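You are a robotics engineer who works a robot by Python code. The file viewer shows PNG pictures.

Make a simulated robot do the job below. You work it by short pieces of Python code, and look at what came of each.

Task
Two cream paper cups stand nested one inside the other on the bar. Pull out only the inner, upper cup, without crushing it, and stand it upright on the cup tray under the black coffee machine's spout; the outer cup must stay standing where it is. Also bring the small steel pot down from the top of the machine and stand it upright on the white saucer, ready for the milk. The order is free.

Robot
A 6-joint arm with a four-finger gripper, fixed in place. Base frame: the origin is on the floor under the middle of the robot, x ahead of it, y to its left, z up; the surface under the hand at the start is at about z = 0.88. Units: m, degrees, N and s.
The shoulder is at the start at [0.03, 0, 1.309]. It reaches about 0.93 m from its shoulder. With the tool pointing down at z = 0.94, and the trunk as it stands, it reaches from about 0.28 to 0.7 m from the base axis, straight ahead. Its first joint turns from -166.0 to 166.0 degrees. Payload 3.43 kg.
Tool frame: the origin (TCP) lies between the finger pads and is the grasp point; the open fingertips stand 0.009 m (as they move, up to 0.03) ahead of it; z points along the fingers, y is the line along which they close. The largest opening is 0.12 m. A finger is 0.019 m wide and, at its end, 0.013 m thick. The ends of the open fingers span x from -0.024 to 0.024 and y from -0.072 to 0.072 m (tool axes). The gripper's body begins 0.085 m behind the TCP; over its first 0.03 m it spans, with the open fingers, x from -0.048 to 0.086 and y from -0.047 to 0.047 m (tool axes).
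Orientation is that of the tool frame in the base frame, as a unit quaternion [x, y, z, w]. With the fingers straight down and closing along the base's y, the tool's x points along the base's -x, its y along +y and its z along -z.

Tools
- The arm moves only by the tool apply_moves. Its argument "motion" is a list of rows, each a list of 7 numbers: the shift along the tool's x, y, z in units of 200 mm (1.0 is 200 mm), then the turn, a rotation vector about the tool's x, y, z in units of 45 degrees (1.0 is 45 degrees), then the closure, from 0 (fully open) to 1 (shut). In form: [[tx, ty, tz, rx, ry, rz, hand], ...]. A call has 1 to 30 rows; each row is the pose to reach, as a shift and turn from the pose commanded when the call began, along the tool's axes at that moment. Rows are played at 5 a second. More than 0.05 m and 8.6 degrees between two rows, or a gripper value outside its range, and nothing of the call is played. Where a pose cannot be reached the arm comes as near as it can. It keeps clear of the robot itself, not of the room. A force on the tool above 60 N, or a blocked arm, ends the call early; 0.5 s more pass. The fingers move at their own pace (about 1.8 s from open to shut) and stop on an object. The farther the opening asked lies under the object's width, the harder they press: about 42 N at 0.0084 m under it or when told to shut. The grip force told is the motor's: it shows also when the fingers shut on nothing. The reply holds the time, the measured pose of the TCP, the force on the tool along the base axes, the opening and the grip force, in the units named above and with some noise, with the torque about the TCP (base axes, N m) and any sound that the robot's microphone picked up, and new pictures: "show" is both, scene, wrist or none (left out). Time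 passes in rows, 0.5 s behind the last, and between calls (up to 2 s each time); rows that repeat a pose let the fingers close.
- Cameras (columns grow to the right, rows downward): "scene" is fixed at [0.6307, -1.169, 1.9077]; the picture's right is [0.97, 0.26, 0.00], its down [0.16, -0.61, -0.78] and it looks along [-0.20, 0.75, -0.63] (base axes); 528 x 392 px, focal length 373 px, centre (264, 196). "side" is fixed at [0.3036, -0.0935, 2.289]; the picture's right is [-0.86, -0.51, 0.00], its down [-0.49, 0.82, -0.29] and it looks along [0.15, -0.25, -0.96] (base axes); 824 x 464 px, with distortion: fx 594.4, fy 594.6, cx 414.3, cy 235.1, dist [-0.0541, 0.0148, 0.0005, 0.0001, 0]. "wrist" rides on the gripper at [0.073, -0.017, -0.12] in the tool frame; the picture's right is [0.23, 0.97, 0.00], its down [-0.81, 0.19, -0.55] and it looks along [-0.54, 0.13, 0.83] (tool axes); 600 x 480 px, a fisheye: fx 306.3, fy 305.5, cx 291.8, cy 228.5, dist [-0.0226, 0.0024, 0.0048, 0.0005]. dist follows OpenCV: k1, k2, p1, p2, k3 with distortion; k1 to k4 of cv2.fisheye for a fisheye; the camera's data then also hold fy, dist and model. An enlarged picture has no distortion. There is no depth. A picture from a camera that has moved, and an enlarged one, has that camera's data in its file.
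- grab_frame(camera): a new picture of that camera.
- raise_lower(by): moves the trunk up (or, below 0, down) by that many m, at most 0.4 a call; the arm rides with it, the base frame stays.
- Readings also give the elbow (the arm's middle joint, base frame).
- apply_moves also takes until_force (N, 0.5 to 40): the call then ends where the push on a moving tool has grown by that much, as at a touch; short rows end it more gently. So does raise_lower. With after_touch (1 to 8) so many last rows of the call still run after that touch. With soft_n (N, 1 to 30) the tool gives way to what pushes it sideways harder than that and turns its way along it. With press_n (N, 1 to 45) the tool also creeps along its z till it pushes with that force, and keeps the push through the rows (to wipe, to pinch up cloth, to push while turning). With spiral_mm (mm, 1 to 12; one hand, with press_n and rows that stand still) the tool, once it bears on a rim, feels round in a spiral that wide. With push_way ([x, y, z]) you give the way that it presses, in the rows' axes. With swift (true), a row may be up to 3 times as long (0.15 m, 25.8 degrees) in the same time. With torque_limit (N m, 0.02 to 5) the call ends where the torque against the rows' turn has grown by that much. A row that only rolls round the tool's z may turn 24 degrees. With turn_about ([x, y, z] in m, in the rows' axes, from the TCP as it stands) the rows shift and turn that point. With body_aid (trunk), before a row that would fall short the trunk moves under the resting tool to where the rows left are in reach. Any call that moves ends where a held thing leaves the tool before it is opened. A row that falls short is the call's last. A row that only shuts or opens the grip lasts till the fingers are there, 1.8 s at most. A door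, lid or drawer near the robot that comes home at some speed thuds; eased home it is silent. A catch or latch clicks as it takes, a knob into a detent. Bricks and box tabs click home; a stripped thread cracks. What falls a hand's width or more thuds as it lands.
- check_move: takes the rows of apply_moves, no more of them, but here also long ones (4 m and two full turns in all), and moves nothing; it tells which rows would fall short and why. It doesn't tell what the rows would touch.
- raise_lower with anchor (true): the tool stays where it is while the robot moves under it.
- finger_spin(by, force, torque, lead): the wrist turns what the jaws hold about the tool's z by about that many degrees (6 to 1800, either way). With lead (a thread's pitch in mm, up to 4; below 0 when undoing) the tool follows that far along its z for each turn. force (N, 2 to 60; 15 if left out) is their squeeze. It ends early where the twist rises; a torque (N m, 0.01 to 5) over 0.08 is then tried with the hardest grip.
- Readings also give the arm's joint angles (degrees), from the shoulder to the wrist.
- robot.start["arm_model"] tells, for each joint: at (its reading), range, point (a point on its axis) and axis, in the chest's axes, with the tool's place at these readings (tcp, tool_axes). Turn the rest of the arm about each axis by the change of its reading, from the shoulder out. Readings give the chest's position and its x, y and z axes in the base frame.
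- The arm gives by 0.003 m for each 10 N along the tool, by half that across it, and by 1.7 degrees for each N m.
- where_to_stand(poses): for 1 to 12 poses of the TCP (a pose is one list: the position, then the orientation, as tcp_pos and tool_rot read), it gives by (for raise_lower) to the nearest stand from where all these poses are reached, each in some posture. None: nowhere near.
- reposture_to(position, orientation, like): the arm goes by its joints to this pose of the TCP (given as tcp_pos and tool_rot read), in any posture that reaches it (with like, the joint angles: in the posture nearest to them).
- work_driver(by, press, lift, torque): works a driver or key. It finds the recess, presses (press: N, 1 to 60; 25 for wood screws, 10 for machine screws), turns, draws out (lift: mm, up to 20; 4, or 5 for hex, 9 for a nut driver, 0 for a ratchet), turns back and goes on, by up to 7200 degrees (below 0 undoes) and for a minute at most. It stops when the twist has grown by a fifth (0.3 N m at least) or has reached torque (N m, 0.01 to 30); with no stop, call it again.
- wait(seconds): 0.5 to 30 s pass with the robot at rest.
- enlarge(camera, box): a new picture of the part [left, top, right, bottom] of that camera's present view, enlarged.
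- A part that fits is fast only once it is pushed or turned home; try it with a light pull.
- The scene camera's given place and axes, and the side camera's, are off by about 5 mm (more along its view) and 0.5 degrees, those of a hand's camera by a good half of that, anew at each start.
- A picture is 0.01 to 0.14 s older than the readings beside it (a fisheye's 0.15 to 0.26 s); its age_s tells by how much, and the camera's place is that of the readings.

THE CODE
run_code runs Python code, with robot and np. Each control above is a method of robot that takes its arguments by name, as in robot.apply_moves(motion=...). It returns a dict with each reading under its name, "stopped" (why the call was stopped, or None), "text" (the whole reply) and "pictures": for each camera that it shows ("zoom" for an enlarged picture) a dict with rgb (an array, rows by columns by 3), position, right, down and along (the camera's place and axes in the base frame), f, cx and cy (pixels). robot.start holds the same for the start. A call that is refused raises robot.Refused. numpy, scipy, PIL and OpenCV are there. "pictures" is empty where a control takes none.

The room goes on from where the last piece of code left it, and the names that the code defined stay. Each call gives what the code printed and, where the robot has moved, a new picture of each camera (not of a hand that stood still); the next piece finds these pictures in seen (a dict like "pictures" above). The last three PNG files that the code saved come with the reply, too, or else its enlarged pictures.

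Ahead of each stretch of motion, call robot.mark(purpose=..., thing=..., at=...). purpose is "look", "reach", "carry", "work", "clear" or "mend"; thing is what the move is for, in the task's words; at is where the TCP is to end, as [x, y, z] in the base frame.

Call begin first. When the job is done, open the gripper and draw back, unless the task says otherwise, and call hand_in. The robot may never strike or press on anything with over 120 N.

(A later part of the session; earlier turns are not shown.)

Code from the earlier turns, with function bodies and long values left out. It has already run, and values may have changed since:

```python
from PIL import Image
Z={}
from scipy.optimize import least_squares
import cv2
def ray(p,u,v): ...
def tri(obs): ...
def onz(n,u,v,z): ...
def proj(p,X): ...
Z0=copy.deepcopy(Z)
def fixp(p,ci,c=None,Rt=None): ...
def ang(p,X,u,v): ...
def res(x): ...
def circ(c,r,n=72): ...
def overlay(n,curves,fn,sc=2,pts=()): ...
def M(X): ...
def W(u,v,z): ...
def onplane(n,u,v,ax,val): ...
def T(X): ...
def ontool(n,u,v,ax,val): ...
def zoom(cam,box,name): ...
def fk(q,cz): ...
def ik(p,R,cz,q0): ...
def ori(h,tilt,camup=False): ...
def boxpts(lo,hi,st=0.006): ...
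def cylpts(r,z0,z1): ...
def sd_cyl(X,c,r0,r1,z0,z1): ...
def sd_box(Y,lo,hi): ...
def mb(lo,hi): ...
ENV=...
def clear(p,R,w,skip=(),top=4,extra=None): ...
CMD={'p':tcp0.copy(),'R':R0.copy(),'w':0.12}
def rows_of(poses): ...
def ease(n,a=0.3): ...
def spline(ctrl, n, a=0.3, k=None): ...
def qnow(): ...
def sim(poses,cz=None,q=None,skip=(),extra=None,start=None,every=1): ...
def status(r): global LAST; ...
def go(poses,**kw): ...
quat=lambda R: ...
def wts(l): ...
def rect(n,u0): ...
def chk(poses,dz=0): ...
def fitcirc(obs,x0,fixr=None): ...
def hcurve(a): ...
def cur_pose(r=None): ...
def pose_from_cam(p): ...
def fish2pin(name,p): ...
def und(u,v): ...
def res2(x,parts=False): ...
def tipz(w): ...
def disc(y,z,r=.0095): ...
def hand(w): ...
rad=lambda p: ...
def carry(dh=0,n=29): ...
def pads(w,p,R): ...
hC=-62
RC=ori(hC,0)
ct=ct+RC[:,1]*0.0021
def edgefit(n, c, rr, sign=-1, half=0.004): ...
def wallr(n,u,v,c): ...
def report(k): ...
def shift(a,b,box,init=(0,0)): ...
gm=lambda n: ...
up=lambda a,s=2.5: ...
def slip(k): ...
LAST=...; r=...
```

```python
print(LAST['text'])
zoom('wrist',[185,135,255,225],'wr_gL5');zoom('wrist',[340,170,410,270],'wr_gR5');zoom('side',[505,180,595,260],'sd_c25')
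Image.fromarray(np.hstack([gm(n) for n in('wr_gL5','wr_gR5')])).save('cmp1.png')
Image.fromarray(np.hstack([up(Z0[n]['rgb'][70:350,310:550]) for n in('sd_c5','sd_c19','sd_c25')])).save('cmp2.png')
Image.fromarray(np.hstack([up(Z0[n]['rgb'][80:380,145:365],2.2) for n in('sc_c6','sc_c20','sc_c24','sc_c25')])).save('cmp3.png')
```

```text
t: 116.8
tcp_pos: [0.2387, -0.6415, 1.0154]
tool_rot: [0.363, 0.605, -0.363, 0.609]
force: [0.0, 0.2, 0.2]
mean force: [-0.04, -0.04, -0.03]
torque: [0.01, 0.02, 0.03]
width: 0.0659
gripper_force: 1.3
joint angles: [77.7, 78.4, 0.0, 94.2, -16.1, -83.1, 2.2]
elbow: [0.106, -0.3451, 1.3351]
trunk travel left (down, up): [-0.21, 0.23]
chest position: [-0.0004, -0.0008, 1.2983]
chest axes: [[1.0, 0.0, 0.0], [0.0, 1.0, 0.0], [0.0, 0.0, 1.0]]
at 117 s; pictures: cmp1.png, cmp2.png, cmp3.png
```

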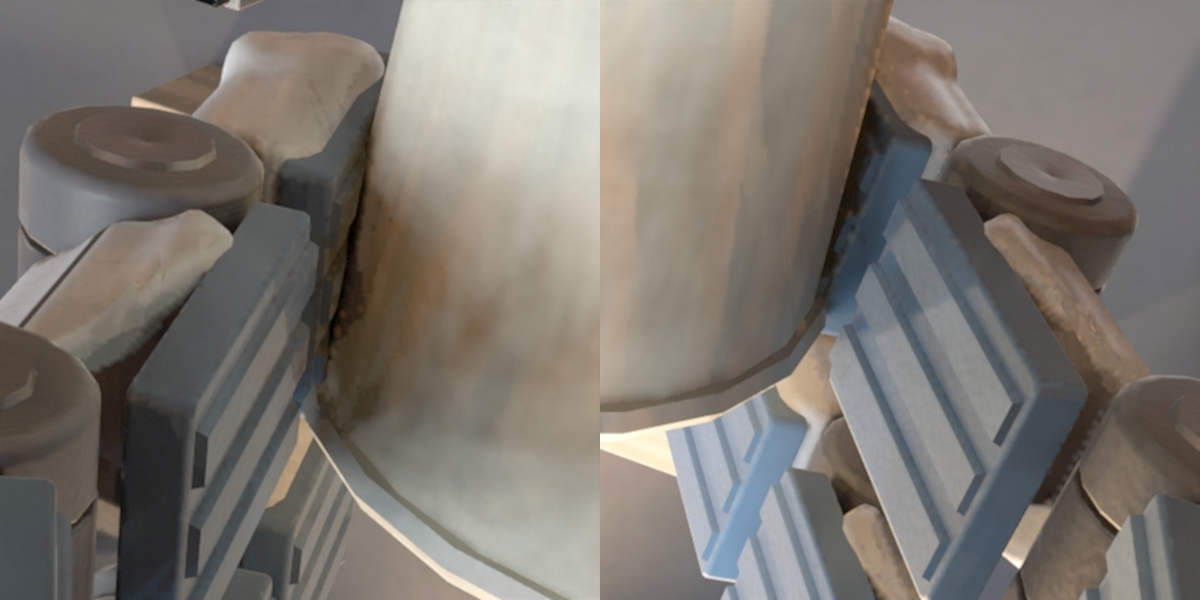

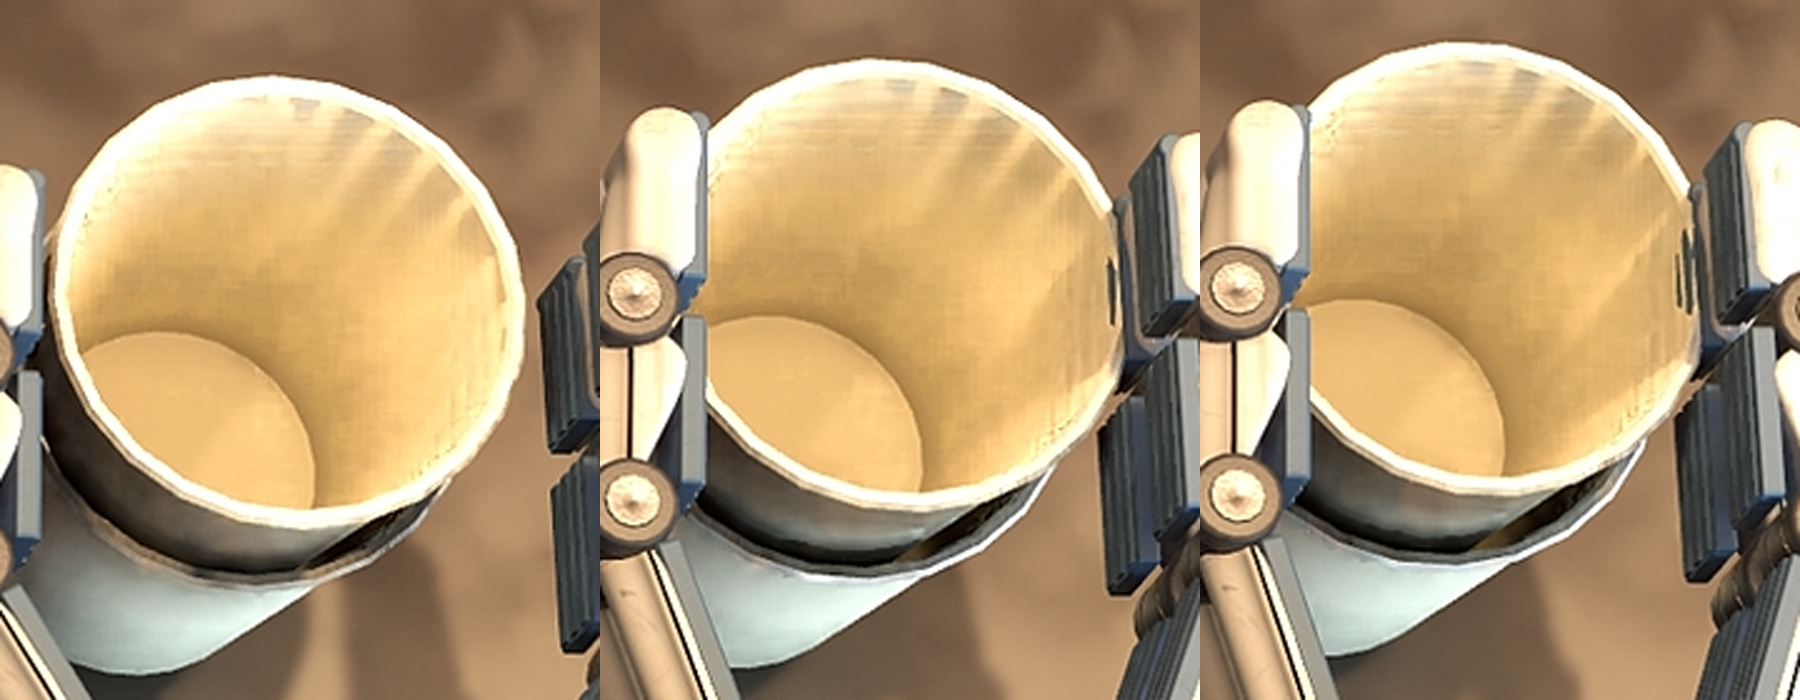

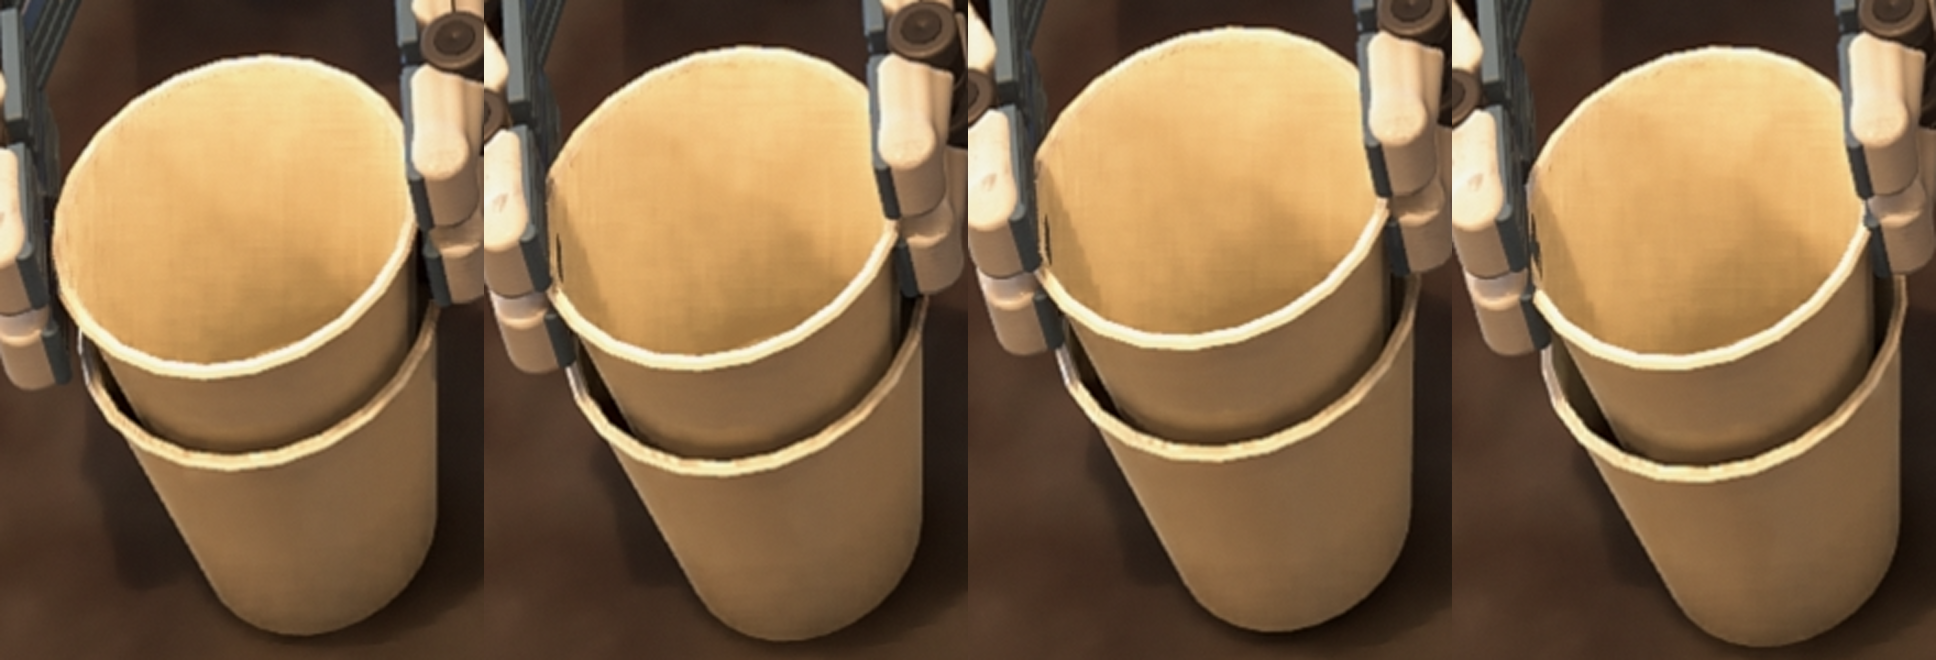

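```python
def unwarp(n,zt=.012,xr=(-.006,.125),yr=(-.045,.045),st=.0002):
    pc,Rc=pose_from_cam(Z0[n]);y,x=np.meshgrid(np.arange(*yr,st),np.arange(*xr,st))
    X=np.c_[x.ravel(),y.ravel(),np.full(x.size,zt)]@Rc.T+pc;q=proj(Z[n],X).reshape(*x.shape,2).astype(np.float32)
    return cv2.remap(gm(n),q[...,0],q[...,1],cv2.INTER_CUBIC)
ks=['6','7','8','9','17','19','20','22','24','25']
ims=[unwarp('wr_c'+k,xr=(-.03,.09),st=.00025) for k in ks]
for im,k in zip(ims,ks): cv2.putText(im,k,(5,20),0,.7,(255,0,0),2)
Image.fromarray(np.vstack([np.hstack(ims[:5]),np.hstack(ims[5:])])).save('cmp1.png')
# rim shape from the scene camera
def rimshape(k,z):
    n='sc_c'+k;s=(shift('sc_c6',n,(200,98,300,135))+shift('sc_c6',n,(200,228,290,258)))/2
    c=onz(n,*(proj(Z['sc_c6'],[.2402,-.6509,.9999])[0]+s),z)
    Q=np.array([onz(n,u,v,z) for u,v in edgefit(n,c,.0377,half=.003)])-c
    a=Q@RC[:,1];b=Q@RC[:,2]
    m=np.abs(a)<.033
    f=lambda x:(np.hypot((a[m]-x[0])/x[2],(b[m]-x[1])/x[3])-1)*38
    return least_squares(f,[0,0,.038,.038],loss='cauchy',f_scale=.2,x_scale=1e-3).x[2:]*2000
for k,z in[('6',1),('7',1),('8',1),('9',1),('11',1.018),('12',1.008),('14',1.008),('17',1.008),('18',1.012),('19',1.005),('20',1.005),('21',1.012),('22',1.012),('23',1.012),('24',1.012),('25',1.0065)]: print(k,rimshape(k,z).round(1))
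```

```text
6 [76.6 77.3]
7 [76.6 77.3]
8 [76.5 77.4]
9 [76.2 77. ]
11 [76.2 76.9]
12 [76.  76.7]
14 [76.3 76.6]
17 [76.3 76.6]
18 [76.1 76.8]
19 [76.6 76.9]
20 [76.6 77.3]
21 [76.6 76.4]
22 [76.6 76.9]
23 [76.6 77. ]
24 [76.6 76.9]
25 [74.4 77. ]
at 117 s; pictures: cmp1.png
```

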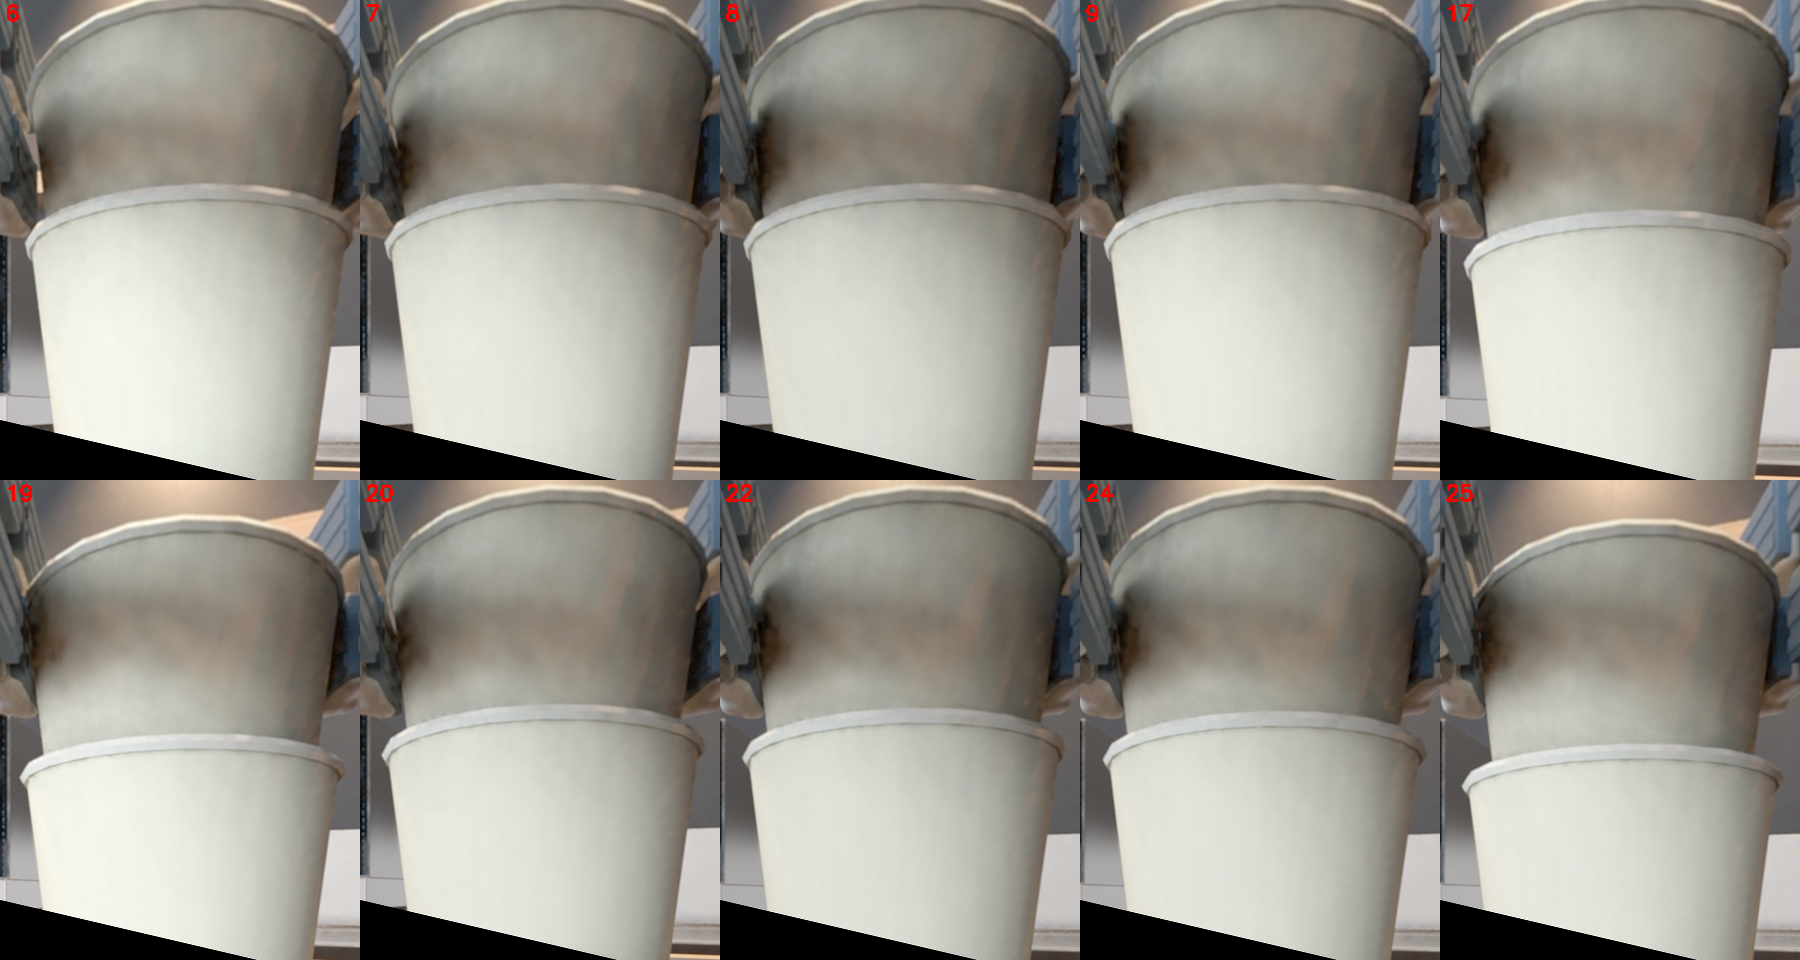

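```python
robot.mark(purpose='mend',thing='inner, upper cup',at=[float(a) for a in CMD['p']])
r=go([(CMD['p'],CMD['R'],.080)]*2)
zoom('wrist',[150,80,460,320],'wr_c26');zoom('scene',[140,285,220,350],'sc_c26');zoom('side',[505,180,595,260],'sd_c26')
print(slip('26'),rimshape('26',1.006))
```

```text
t: 117.7
tcp_pos: [0.2387, -0.6416, 1.0154]
tool_rot: [0.363, 0.606, -0.363, 0.608]
force: [0.9, 0.1, -0.6]
mean force: [-0.18, -0.09, -0.02]
torque: [-0.03, 0.03, 0.01]
width: 0.0799
gripper_force: 0.2
joint angles: [77.7, 78.4, 0.0, 94.2, -16.1, -83.1, 2.2]
elbow: [0.106, -0.3451, 1.3351]
joints allow a turn about the tool's z of: [170.0, -170.0]
trunk travel left (down, up): [-0.21, 0.23]
chest position: [-0.0004, -0.0008, 1.2983]
chest axes: [[1.0, 0.0, 0.0], [0.0, 1.0, 0.0], [0.0, 0.0, 1.0]]
err mm [ 1.1667 -1.6474  0.2   ] deg [-0.0834 -0.1389  0.2392]
[2.   9.27] [76.5069 77.1161]
at 118 s; pictures: scene, wrist, side, wr_c26.png, sc_c26.png, sd_c26.png
```

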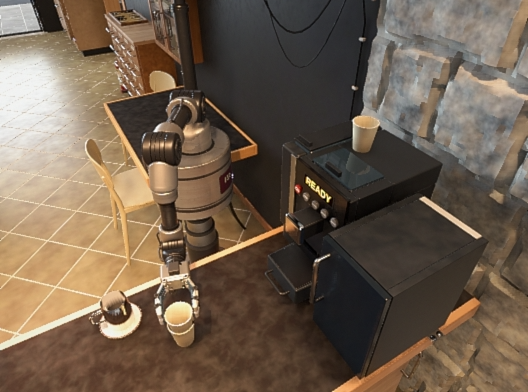

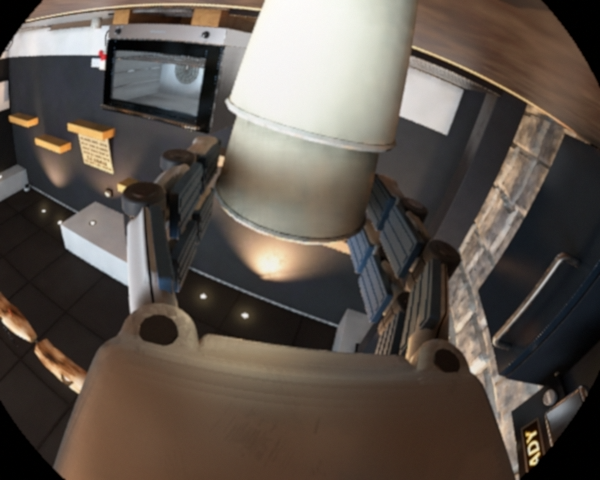

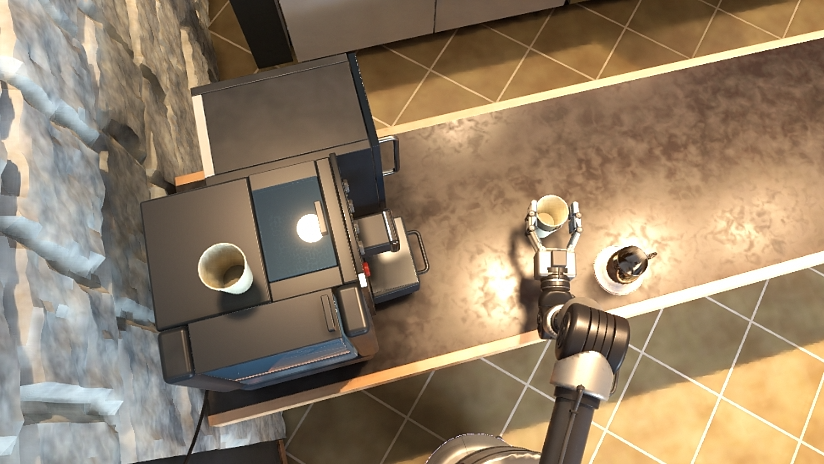

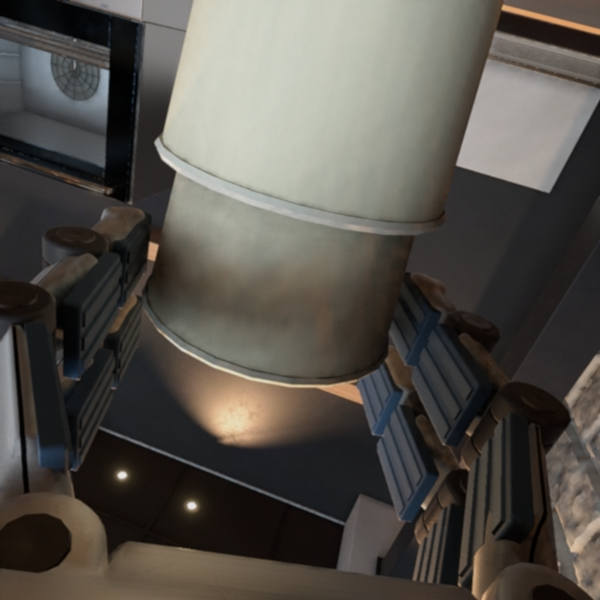

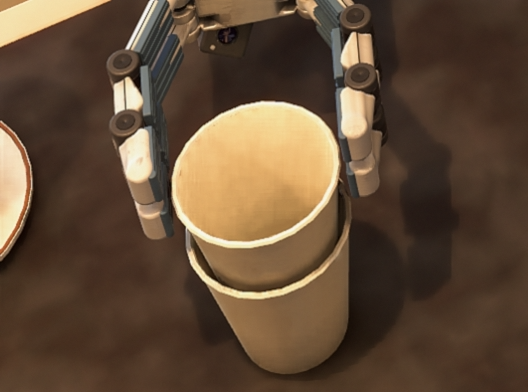

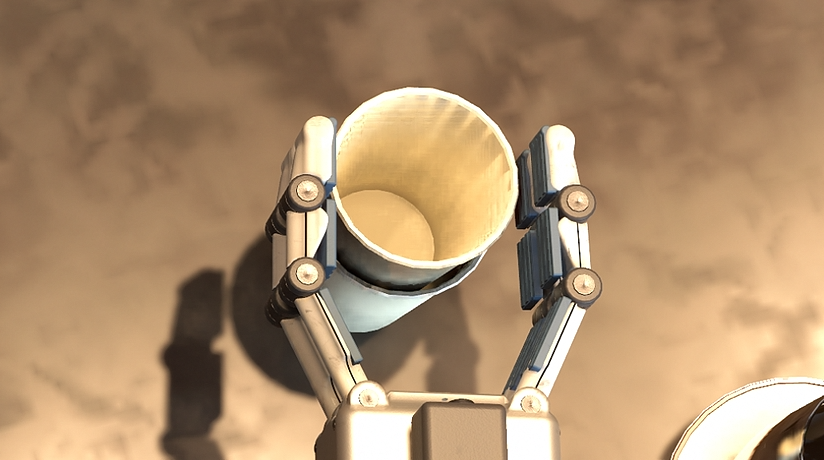

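```python
r=robot.wait(seconds=3);LAST=r
zoom('wrist',[150,80,460,320],'wr_c27');zoom('scene',[140,285,220,350],'sc_c27');zoom('side',[520,190,580,245],'sd_c27')
print(slip('27'),shift('wr_c26','wr_c27',(180,160,390,245)),shift('wr_c26','wr_c27',(165,325,345,400)))
ks=['5','26','27']
ims=[unwarp('wr_c'+k,xr=(-.03,.09),st=.00015) for k in ks]
Image.fromarray(np.hstack(ims)).save('cmp1.png')
Image.fromarray(np.hstack([up(Z0[n]['rgb'][70:350,290:550],3) for n in('sd_c5','sd_c26')])).save('cmp2.png')
```

```text
[2.1  9.28] [-0.15  0.01] [-0.32 -0.  ]
at 121 s; pictures: scene, wrist, side, sd_c27.png, cmp1.png, cmp2.png
```

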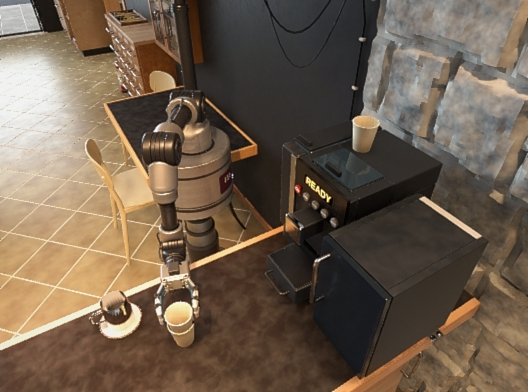

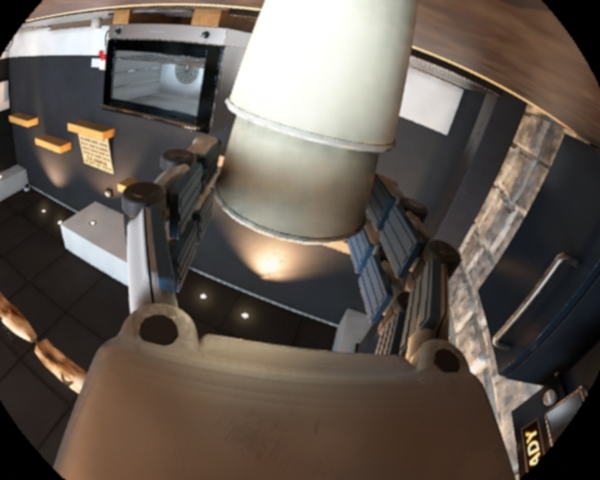

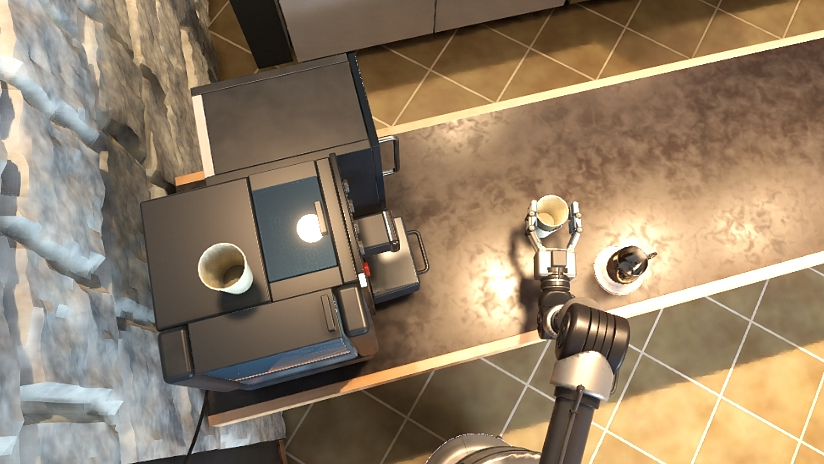

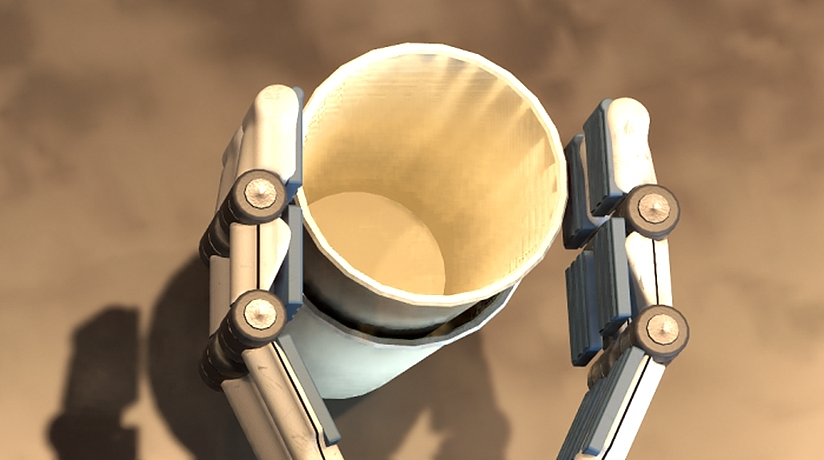

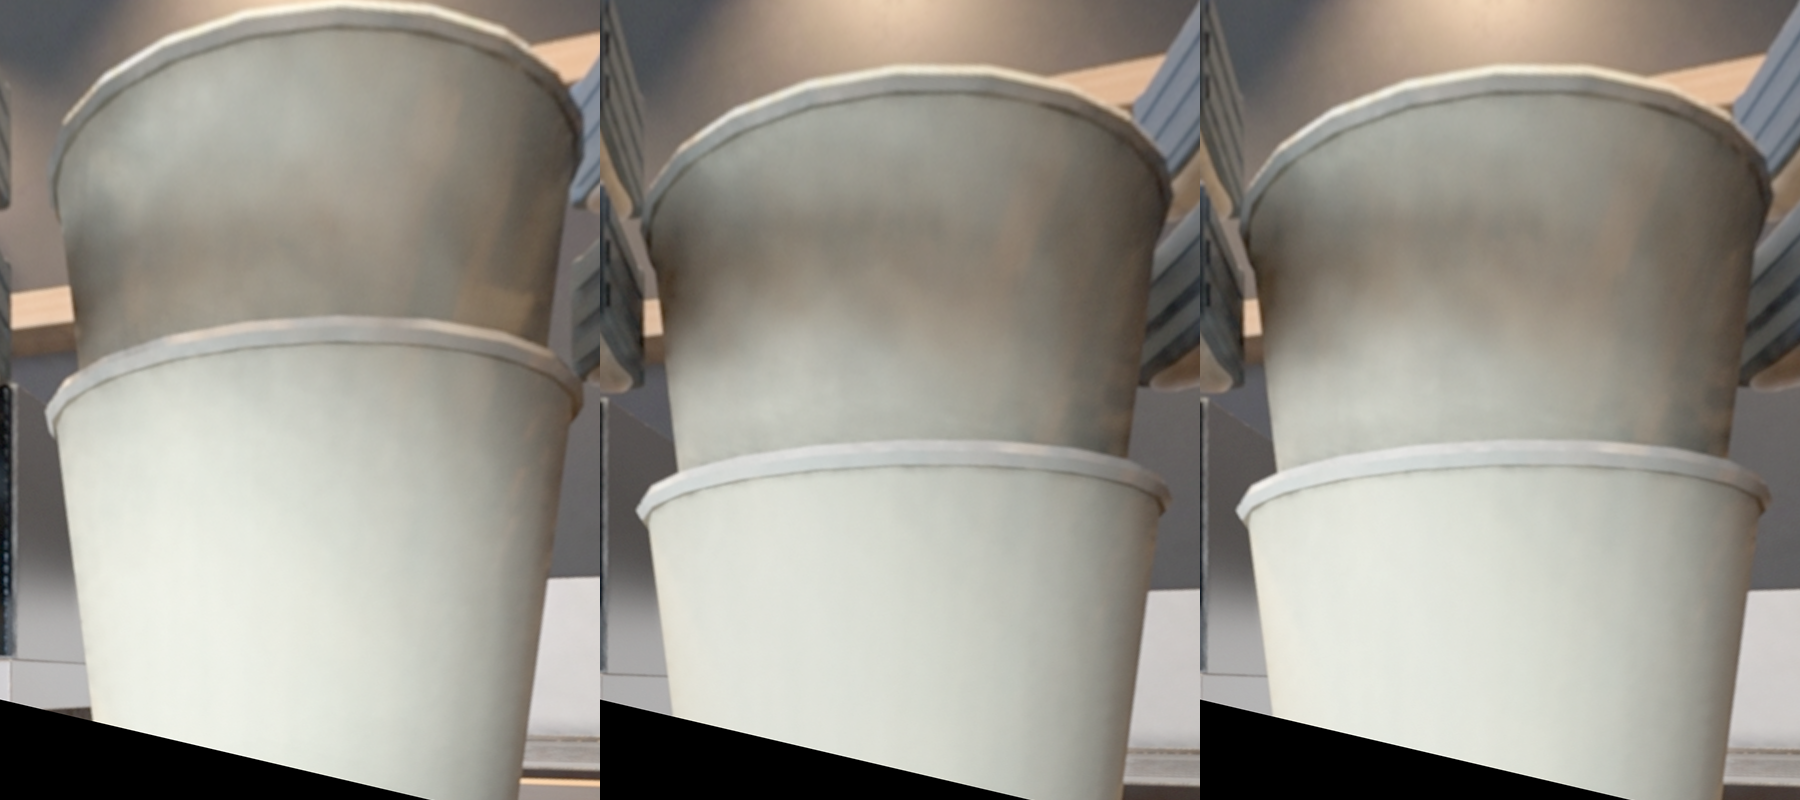

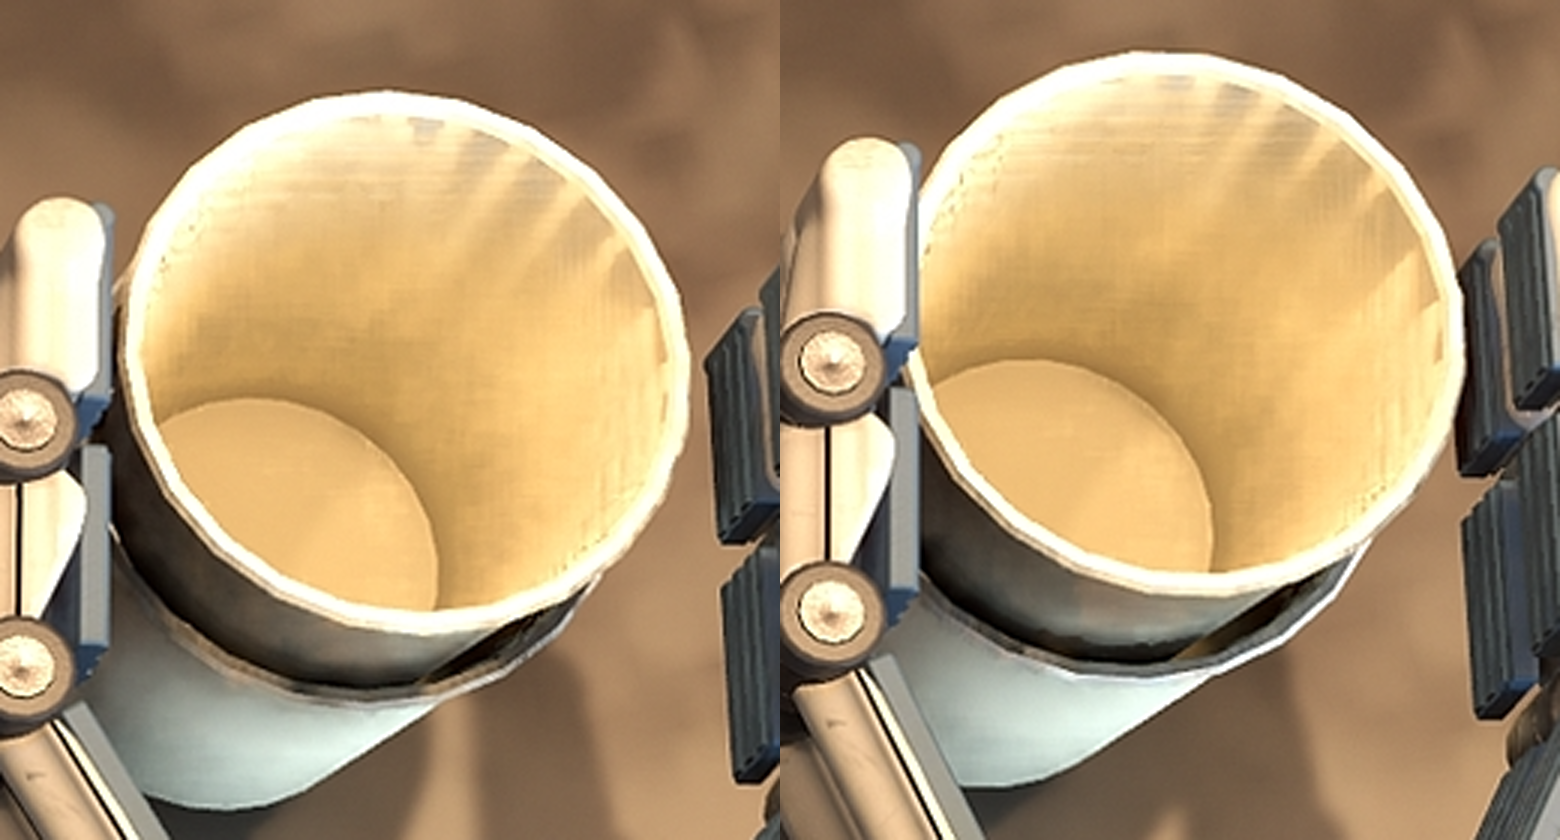

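```python
wC=.0657
g3=CMD['p']+[0,0,-.008]
robot.mark(purpose='mend',thing='inner, upper cup',at=[float(a) for a in g3])
r=go([(g3+[0,0,.004],RC,.080),(g3,RC,.076),(g3,RC,.072),(g3,RC,wC)])
zoom('wrist',[150,80,460,320],'wr_c28');zoom('scene',[140,285,220,350],'sc_c28');print(slip('28'),rimshape('28',1.006))
if r['stopped'] is None and r['gripper_force']<9:
    robot.mark(purpose='work',thing='inner, upper cup',at=[float(a) for a in g3+[0,0,.007]])
    r=go([(g3+[0,0,d],RC,wC) for d in(.002,.005,.007)])
    zoom('wrist',[150,80,460,320],'wr_c29');zoom('scene',[140,285,220,350],'sc_c29');print(slip('29'),rimshape('29',1.013),shift('sc_c28','sc_c29',(215,320,350,380)))
```

```text
t: 122.4
tcp_pos: [0.2392, -0.6402, 1.0064]
tool_rot: [0.363, 0.605, -0.362, 0.609]
force: [1.2, -0.5, 0.0]
mean force: [0.09, -0.02, -0.27]
torque: [-0.05, 0.0, -0.01]
width: 0.0655
gripper_force: 1.9
joint angles: [77.9, 79.8, 0.0, 93.1, -16.3, -83.4, 2.2]
elbow: [0.1053, -0.3468, 1.326]
joints allow a turn about the tool's z of: [170.0, -170.0]
trunk travel left (down, up): [-0.21, 0.23]
chest position: [-0.0004, -0.0008, 1.2983]
chest axes: [[1.0, 0.0, 0.0], [0.0, 1.0, 0.0], [0.0, 0.0, 1.0]]
err mm [ 1.6667 -0.2474 -0.8   ] deg [-0.0975 -0.3196  0.3088]
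[2.45 9.14] [75.3484 77.0738]
t: 123.3
tcp_pos: [0.2385, -0.6406, 1.0147]
tool_rot: [0.362, 0.605, -0.362, 0.609]
force: [-0.5, -0.1, -0.3]
torque: [0.01, 0.01, 0.04]
width: 0.0653
gripper_force: 0.7
joint angles: [77.9, 78.6, 0.0, 94.1, -16.3, -83.3, 2.2]
elbow: [0.1031, -0.3445, 1.3298]
joints allow a turn about the tool's z of: [170.0, -170.0]
trunk travel left (down, up): [-0.21, 0.23]
chest position: [-0.0004, -0.0007, 1.2983]
chest axes: [[1.0, 0.0, 0.0], [0.0, 1.0, 0.0], [0.0, 0.0, 1.0]]
err mm [ 0.9667 -0.6474  0.5   ] deg [-0.167  -0.278   0.3784]
[ 4.98 18.16] [74.9255 77.0915] [0.03 0.18]
at 123 s; pictures: scene, wrist, side, sc_c28.png, wr_c29.png, sc_c29.png
```

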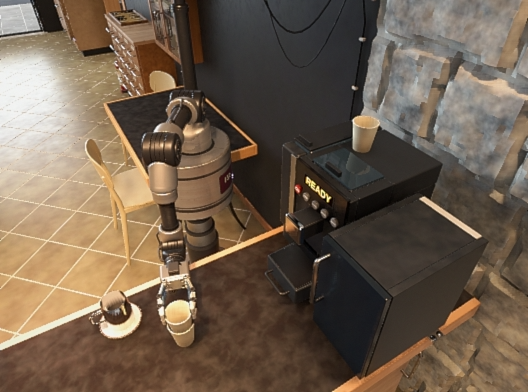

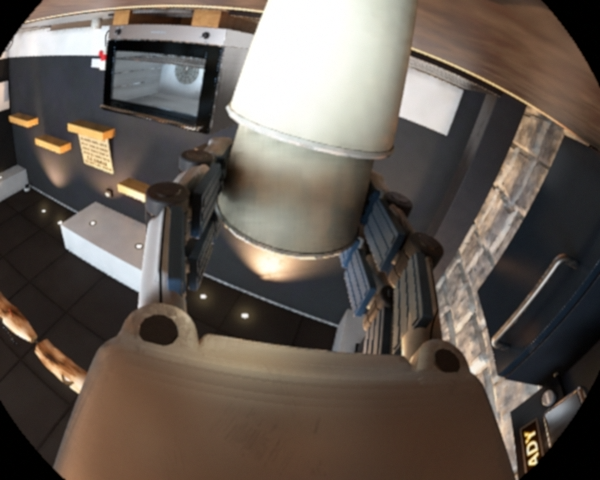

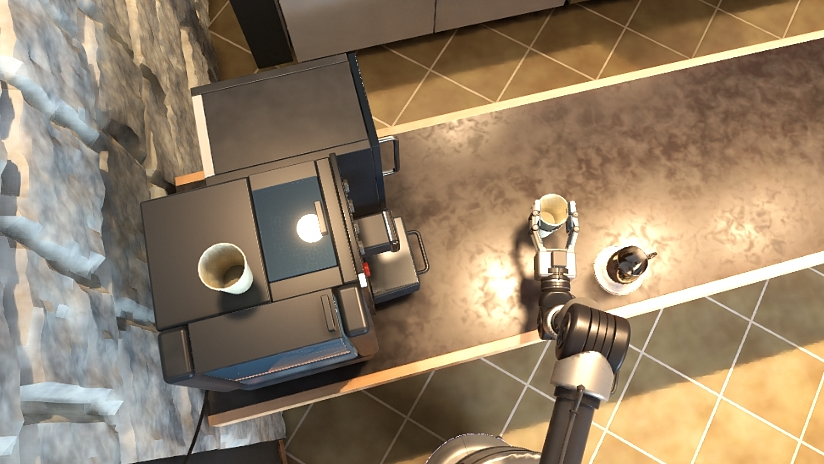

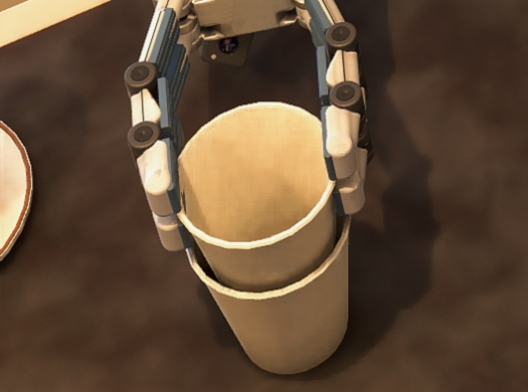

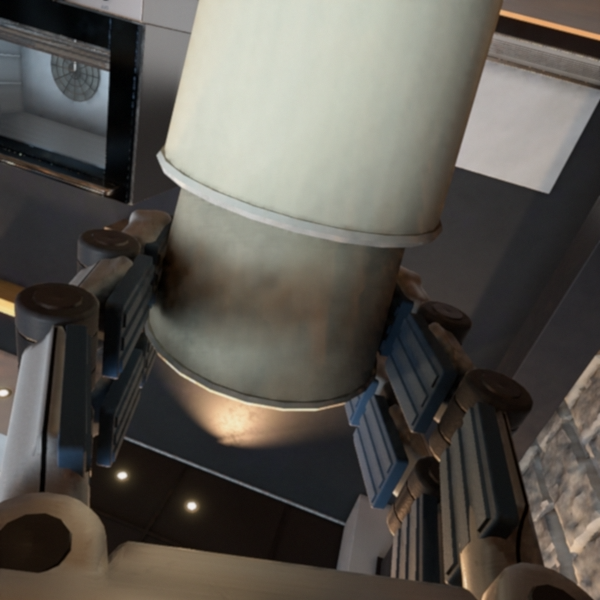

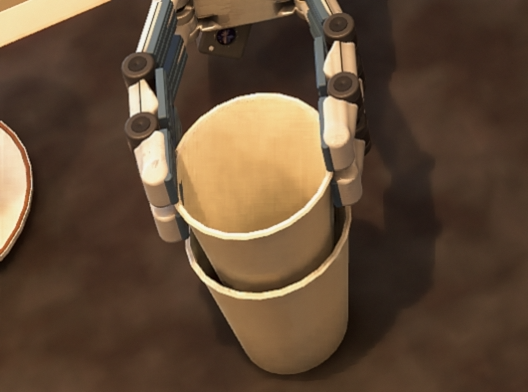

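```python
print('slip in grip so far',shift('wr_c28','wr_c29',(165,350,345,425)))
p0=CMD['p'].copy();outC=p0+[0,0,.064]
robot.mark(purpose='work',thing='inner, upper cup',at=[float(a) for a in outC])
r=go([(p0+[0,0,d],RC,wC) for d in .064*ease(9)])
zoom('wrist',[150,80,460,320],'wr_c30');zoom('scene',[135,265,225,355],'sc_c30');zoom('wrist',[150,0,460,300],'wr_c30b')
print('slip in grip',shift('wr_c29','wr_c30',(165,350,345,425)))
```

```text
slip in grip so far [ 0.22 -0.51]
t: 125.4
tcp_pos: [0.239, -0.6391, 1.0782]
tool_rot: [0.363, 0.605, -0.362, 0.609]
force: [0.3, -0.5, 0.3]
torque: [0.02, -0.03, 0.01]
width: 0.0653
gripper_force: 0.4
joint angles: [77.8, 68.5, 0.0, 102.3, -16.3, -81.3, 2.7]
elbow: [0.1029, -0.3343, 1.3927]
joints allow a turn about the tool's z of: [170.0, -170.0]
trunk travel left (down, up): [-0.21, 0.23]
chest position: [-0.0005, -0.0009, 1.2983]
chest axes: [[1.0, 0.0, 0.0001], [0.0, 1.0, 0.0001], [-0.0001, -0.0001, 1.0]]
err mm [1.4667 0.8526 0.    ] deg [-0.0975 -0.3196  0.3088]
slip in grip [ 0.9  -0.05]
at 125 s; pictures: scene, wrist, side, wr_c30.png, sc_c30.png, wr_c30b.png
```

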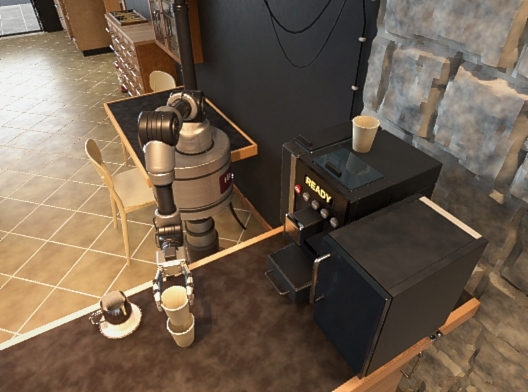

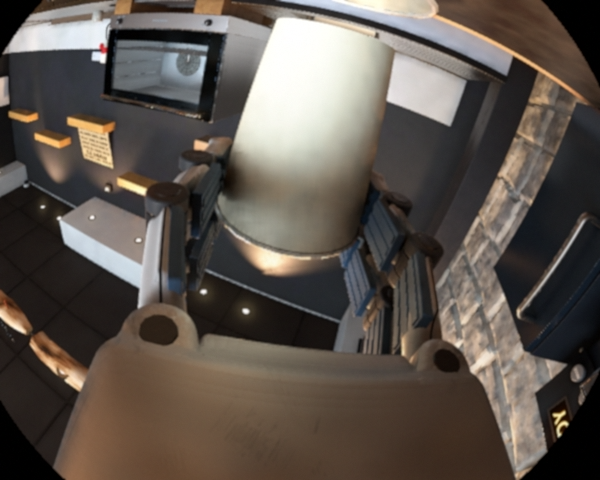

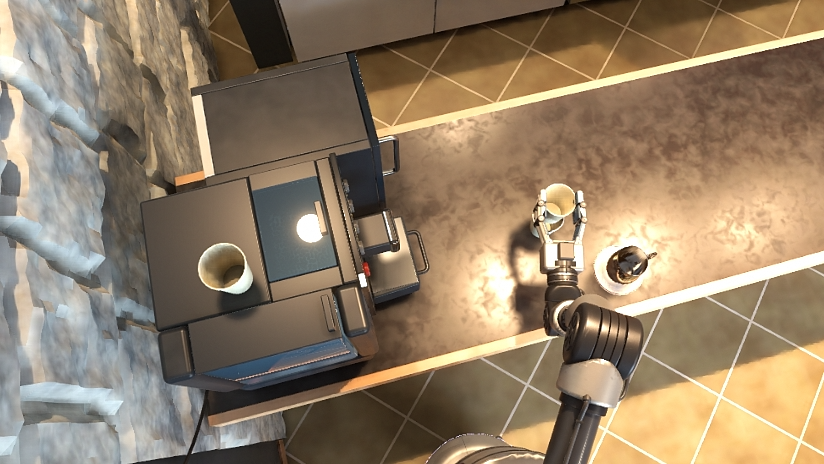

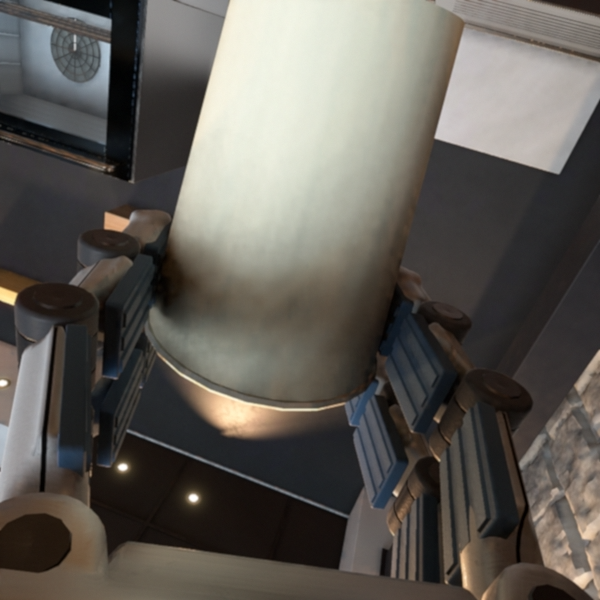

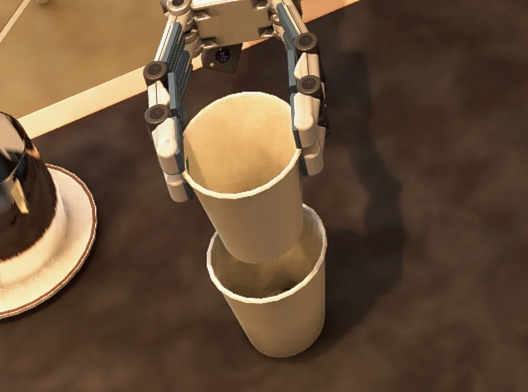

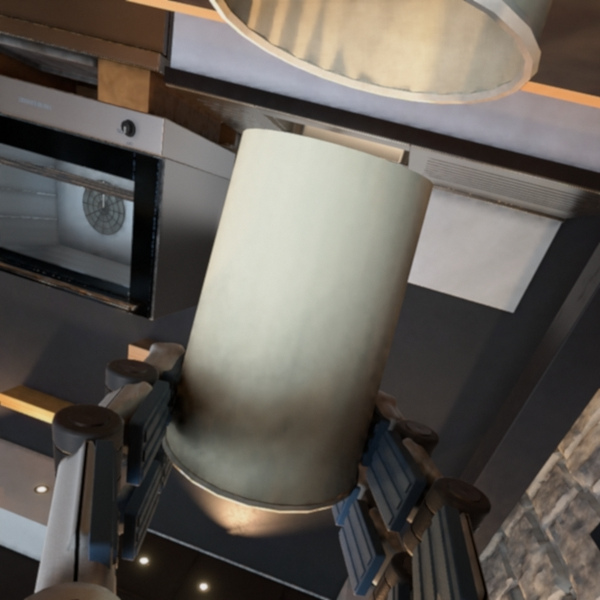

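```python
pc,Rcam=pose_from_cam(Z0['wr_c30b'])
xb_,f=fitcirc({'wr_c30b':[(244,129),(275,131),(330,142),(390,161),(433,181)]},[.244,-.65,.99,.027],.0268);print(Rcam.T@(xb_[:3]-pc),f)
xt_,f=fitcirc({'wr_c30':[(186,373),(240,398),(280,409),(320,411),(345,403)]},[.244,-.65,1.079,.038],.0383);print(Rcam.T@(xt_[:3]-pc),f)
cupT=np.concatenate([np.c_[np.full(36,x),circ([0,.012,0],rr,36)[:,:2]] for x,rr in[(-.002,.0385),(.03,.034),(.06,.030),(.088,.027)]])
overlay('sc_c30',[cupT[:36]@Rcam.T+pc,cupT[-36:]@Rcam.T+pc],'o1.png');overlay('wr_c30b',[cupT[:36]@Rcam.T+pc,cupT[-36:]@Rcam.T+pc],'o2.png',1.5)
ENV['cups']=lambda X:sd_cyl(X,ct+[.002,-.002,0],.027,.039,.88,.970)
hT=38;RT=ori(hT,0);plT=W(.047,0,.978+.088)-RT[:,2]*.012;print(plT)
preT=plT-RT[:,2]*.10+[0,0,.012]
m7=spline([[*outC,hC,0,wC],[.30,-.60,1.09,-45,0,wC],[.385,-.53,1.09,5,0,wC],[*preT,hT,0,wC]],26)
q=sim(m7,extra=cupT,every=2)
m8=spline([[*preT,hT,0,wC],[*(plT+[0,0,.009]),hT,0,wC]],6)
q=sim(m8,q=q,start=m7[-1],extra=cupT);print(clear(plT+[0,0,.009],RT,wC,extra=cupT,top=6),clear(plT,RT,.095,top=4))
print(chk(m7[1::2]+m8+[(plT,RT,wC)]))
```

```text
[0.0871 0.0006 0.0197] [-0.   0.1 -0.1  0.1 -0. ]
[-0.0087  0.0035  0.0228] [-0.1  0.5 -0.2 -0.6  0.4]
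[ 0.5084 -0.3888  1.066 ]
0 [ 0.238 -0.64   1.078] 0.001 0.2 [ 78.  68. 103. -16. -81.   3.] 0.0 [(20.3, 'held', 'cups'), (82.8, 'fing', 'cups')]
2 [ 0.246 -0.634  1.08 ] 0.006 1.6 [ 78.  68. 103. -19. -81.   3.] 0.0 [(21.7, 'held', 'cups'), (84.2, 'fing', 'cups')]
4 [ 0.263 -0.623  1.082] 0.012 3.4 [ 78.  68. 103. -25. -81.   4.] 0.0 [(24.3, 'held', 'cups'), (86.8, 'fing', 'cups')]
6 [ 0.286 -0.606  1.085] 0.015 4.9 [ 80.  68. 102. -36. -81.   6.] 0.0 [(26.7, 'held', 'cups'), (80.8, 'cam', 'cups')]
8 [ 0.309 -0.588  1.086] 0.014 5.2 [ 81.  68.  98. -47. -81.  10.] 0.0 [(40.0, 'held', 'cups'), (71.8, 'cam', 'cups')]
10 [ 0.33  -0.57   1.087] 0.014 5.3 [ 81.  69.  93. -59. -81.  15.] 0.0 [(62.4, 'cam', 'cups'), (64.9, 'held', 'cups')]
12 [ 0.35  -0.551  1.087] 0.013 5.3 [ 81.  71.  87. -70. -82.  20.] 0.0 [(54.7, 'cam', 'cups'), (91.7, 'held', 'cups')]
14 [ 0.368 -0.532  1.086] 0.013 5.4 [ 80.  74.  79. -79. -85.  26.] 0.0 [(51.6, 'cam', 'cups'), (80.7, 'wrist', 'pot')]
16 [ 0.386 -0.512  1.085] 0.013 5.4 [ 79.  77.  70. -88. -89.  33.] 0.0 [(44.5, 'cam', 'cups'), (70.2, 'wrist', 'pot')]
18 [ 0.403 -0.491  1.083] 0.013 5.3 [ 76.  82.  60. -94. -94.  39.] 0.0 [(40.1, 'cam', 'cups'), (64.3, 'held', 'trayh')]
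20 [ 0.417 -0.471  1.081] 0.012 4.5 [ 74.  86.  48. -99. -99.  45.] 0.0 [(47.2, 'held', 'tray'), (50.4, 'cam', 'cups')]
22 [ 0.426 -0.457  1.079] 0.007 2.7 [  72.   91.   38. -101. -103.   50.] 0.0 [(30.6, 'held', 'tray'), (48.0, 'held', 'trayh')]
24 [ 0.429 -0.451  1.078] 0.002 0.9 [  71.   93.   33. -102. -105.   52.] 0.0 [(24.0, 'held', 'tray'), (47.1, 'held', 'trayh')]
25 [ 0.43  -0.45   1.078] 0.001 0.2 [  71.   93.   33. -102. -105.   52.] 0.0 [(23.6, 'held', 'tray'), (47.0, 'held', 'trayh')]
0 [ 0.435 -0.446  1.078] 0.007 0.0 [  71.   93.   35. -102. -105.   51.] 0.0 [(18.1, 'held', 'tray'), (46.8, 'held', 'trayh')]
1 [ 0.451 -0.434  1.077] 0.021 0.0 [  69.   91.   39. -101. -103.   49.] 0.0 [(11.2, 'held', 'tray'), (28.8, 'held', 'nozzle')]
2 [ 0.469 -0.42   1.076] 0.023 0.0 [  67.   89.   43. -100. -101.   47.] 0.0 [(10.5, 'held', 'tray'), (12.2, 'held', 'nozzle')]
3 [ 0.487 -0.406  1.076] 0.023 0.0 [ 65.  88.  46. -99. -99.  45.] 0.0 [(9.8, 'held', 'tray'), (12.2, 'fing', 'spout')]
4 [ 0.503 -0.393  1.075] 0.021 0.0 [ 63.  87.  48. -98. -98.  44.] 0.0 [(9.2, 'held', 'tray'), (11.4, 'fing', 'spout')]
5 [ 0.508 -0.389  1.075] 0.007 0.0 [ 62.  87.  49. -97. -97.  44.] 0.0 [(9.0, 'held', 'tray'), (11.5, 'fing', 'spout')]
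[(9.0, 'held', 'tray'), (11.5, 'fing', 'spout'), (14.6, 'held', 'mach'), (21.3, 'fing', 'nozzle'), (25.6, 'held', 'nozzle'), (31.7, 'fing', 'mach')] [(23.3, 'fing', 'spout'), (36.1, 'fing', 'nozzle'), (36.8, 'fing', 'mach'), (49.4, 'cam', 'trayh')]
every row is in reach
at 125 s; pictures: scene, wrist, side, o1.png, o2.png
```

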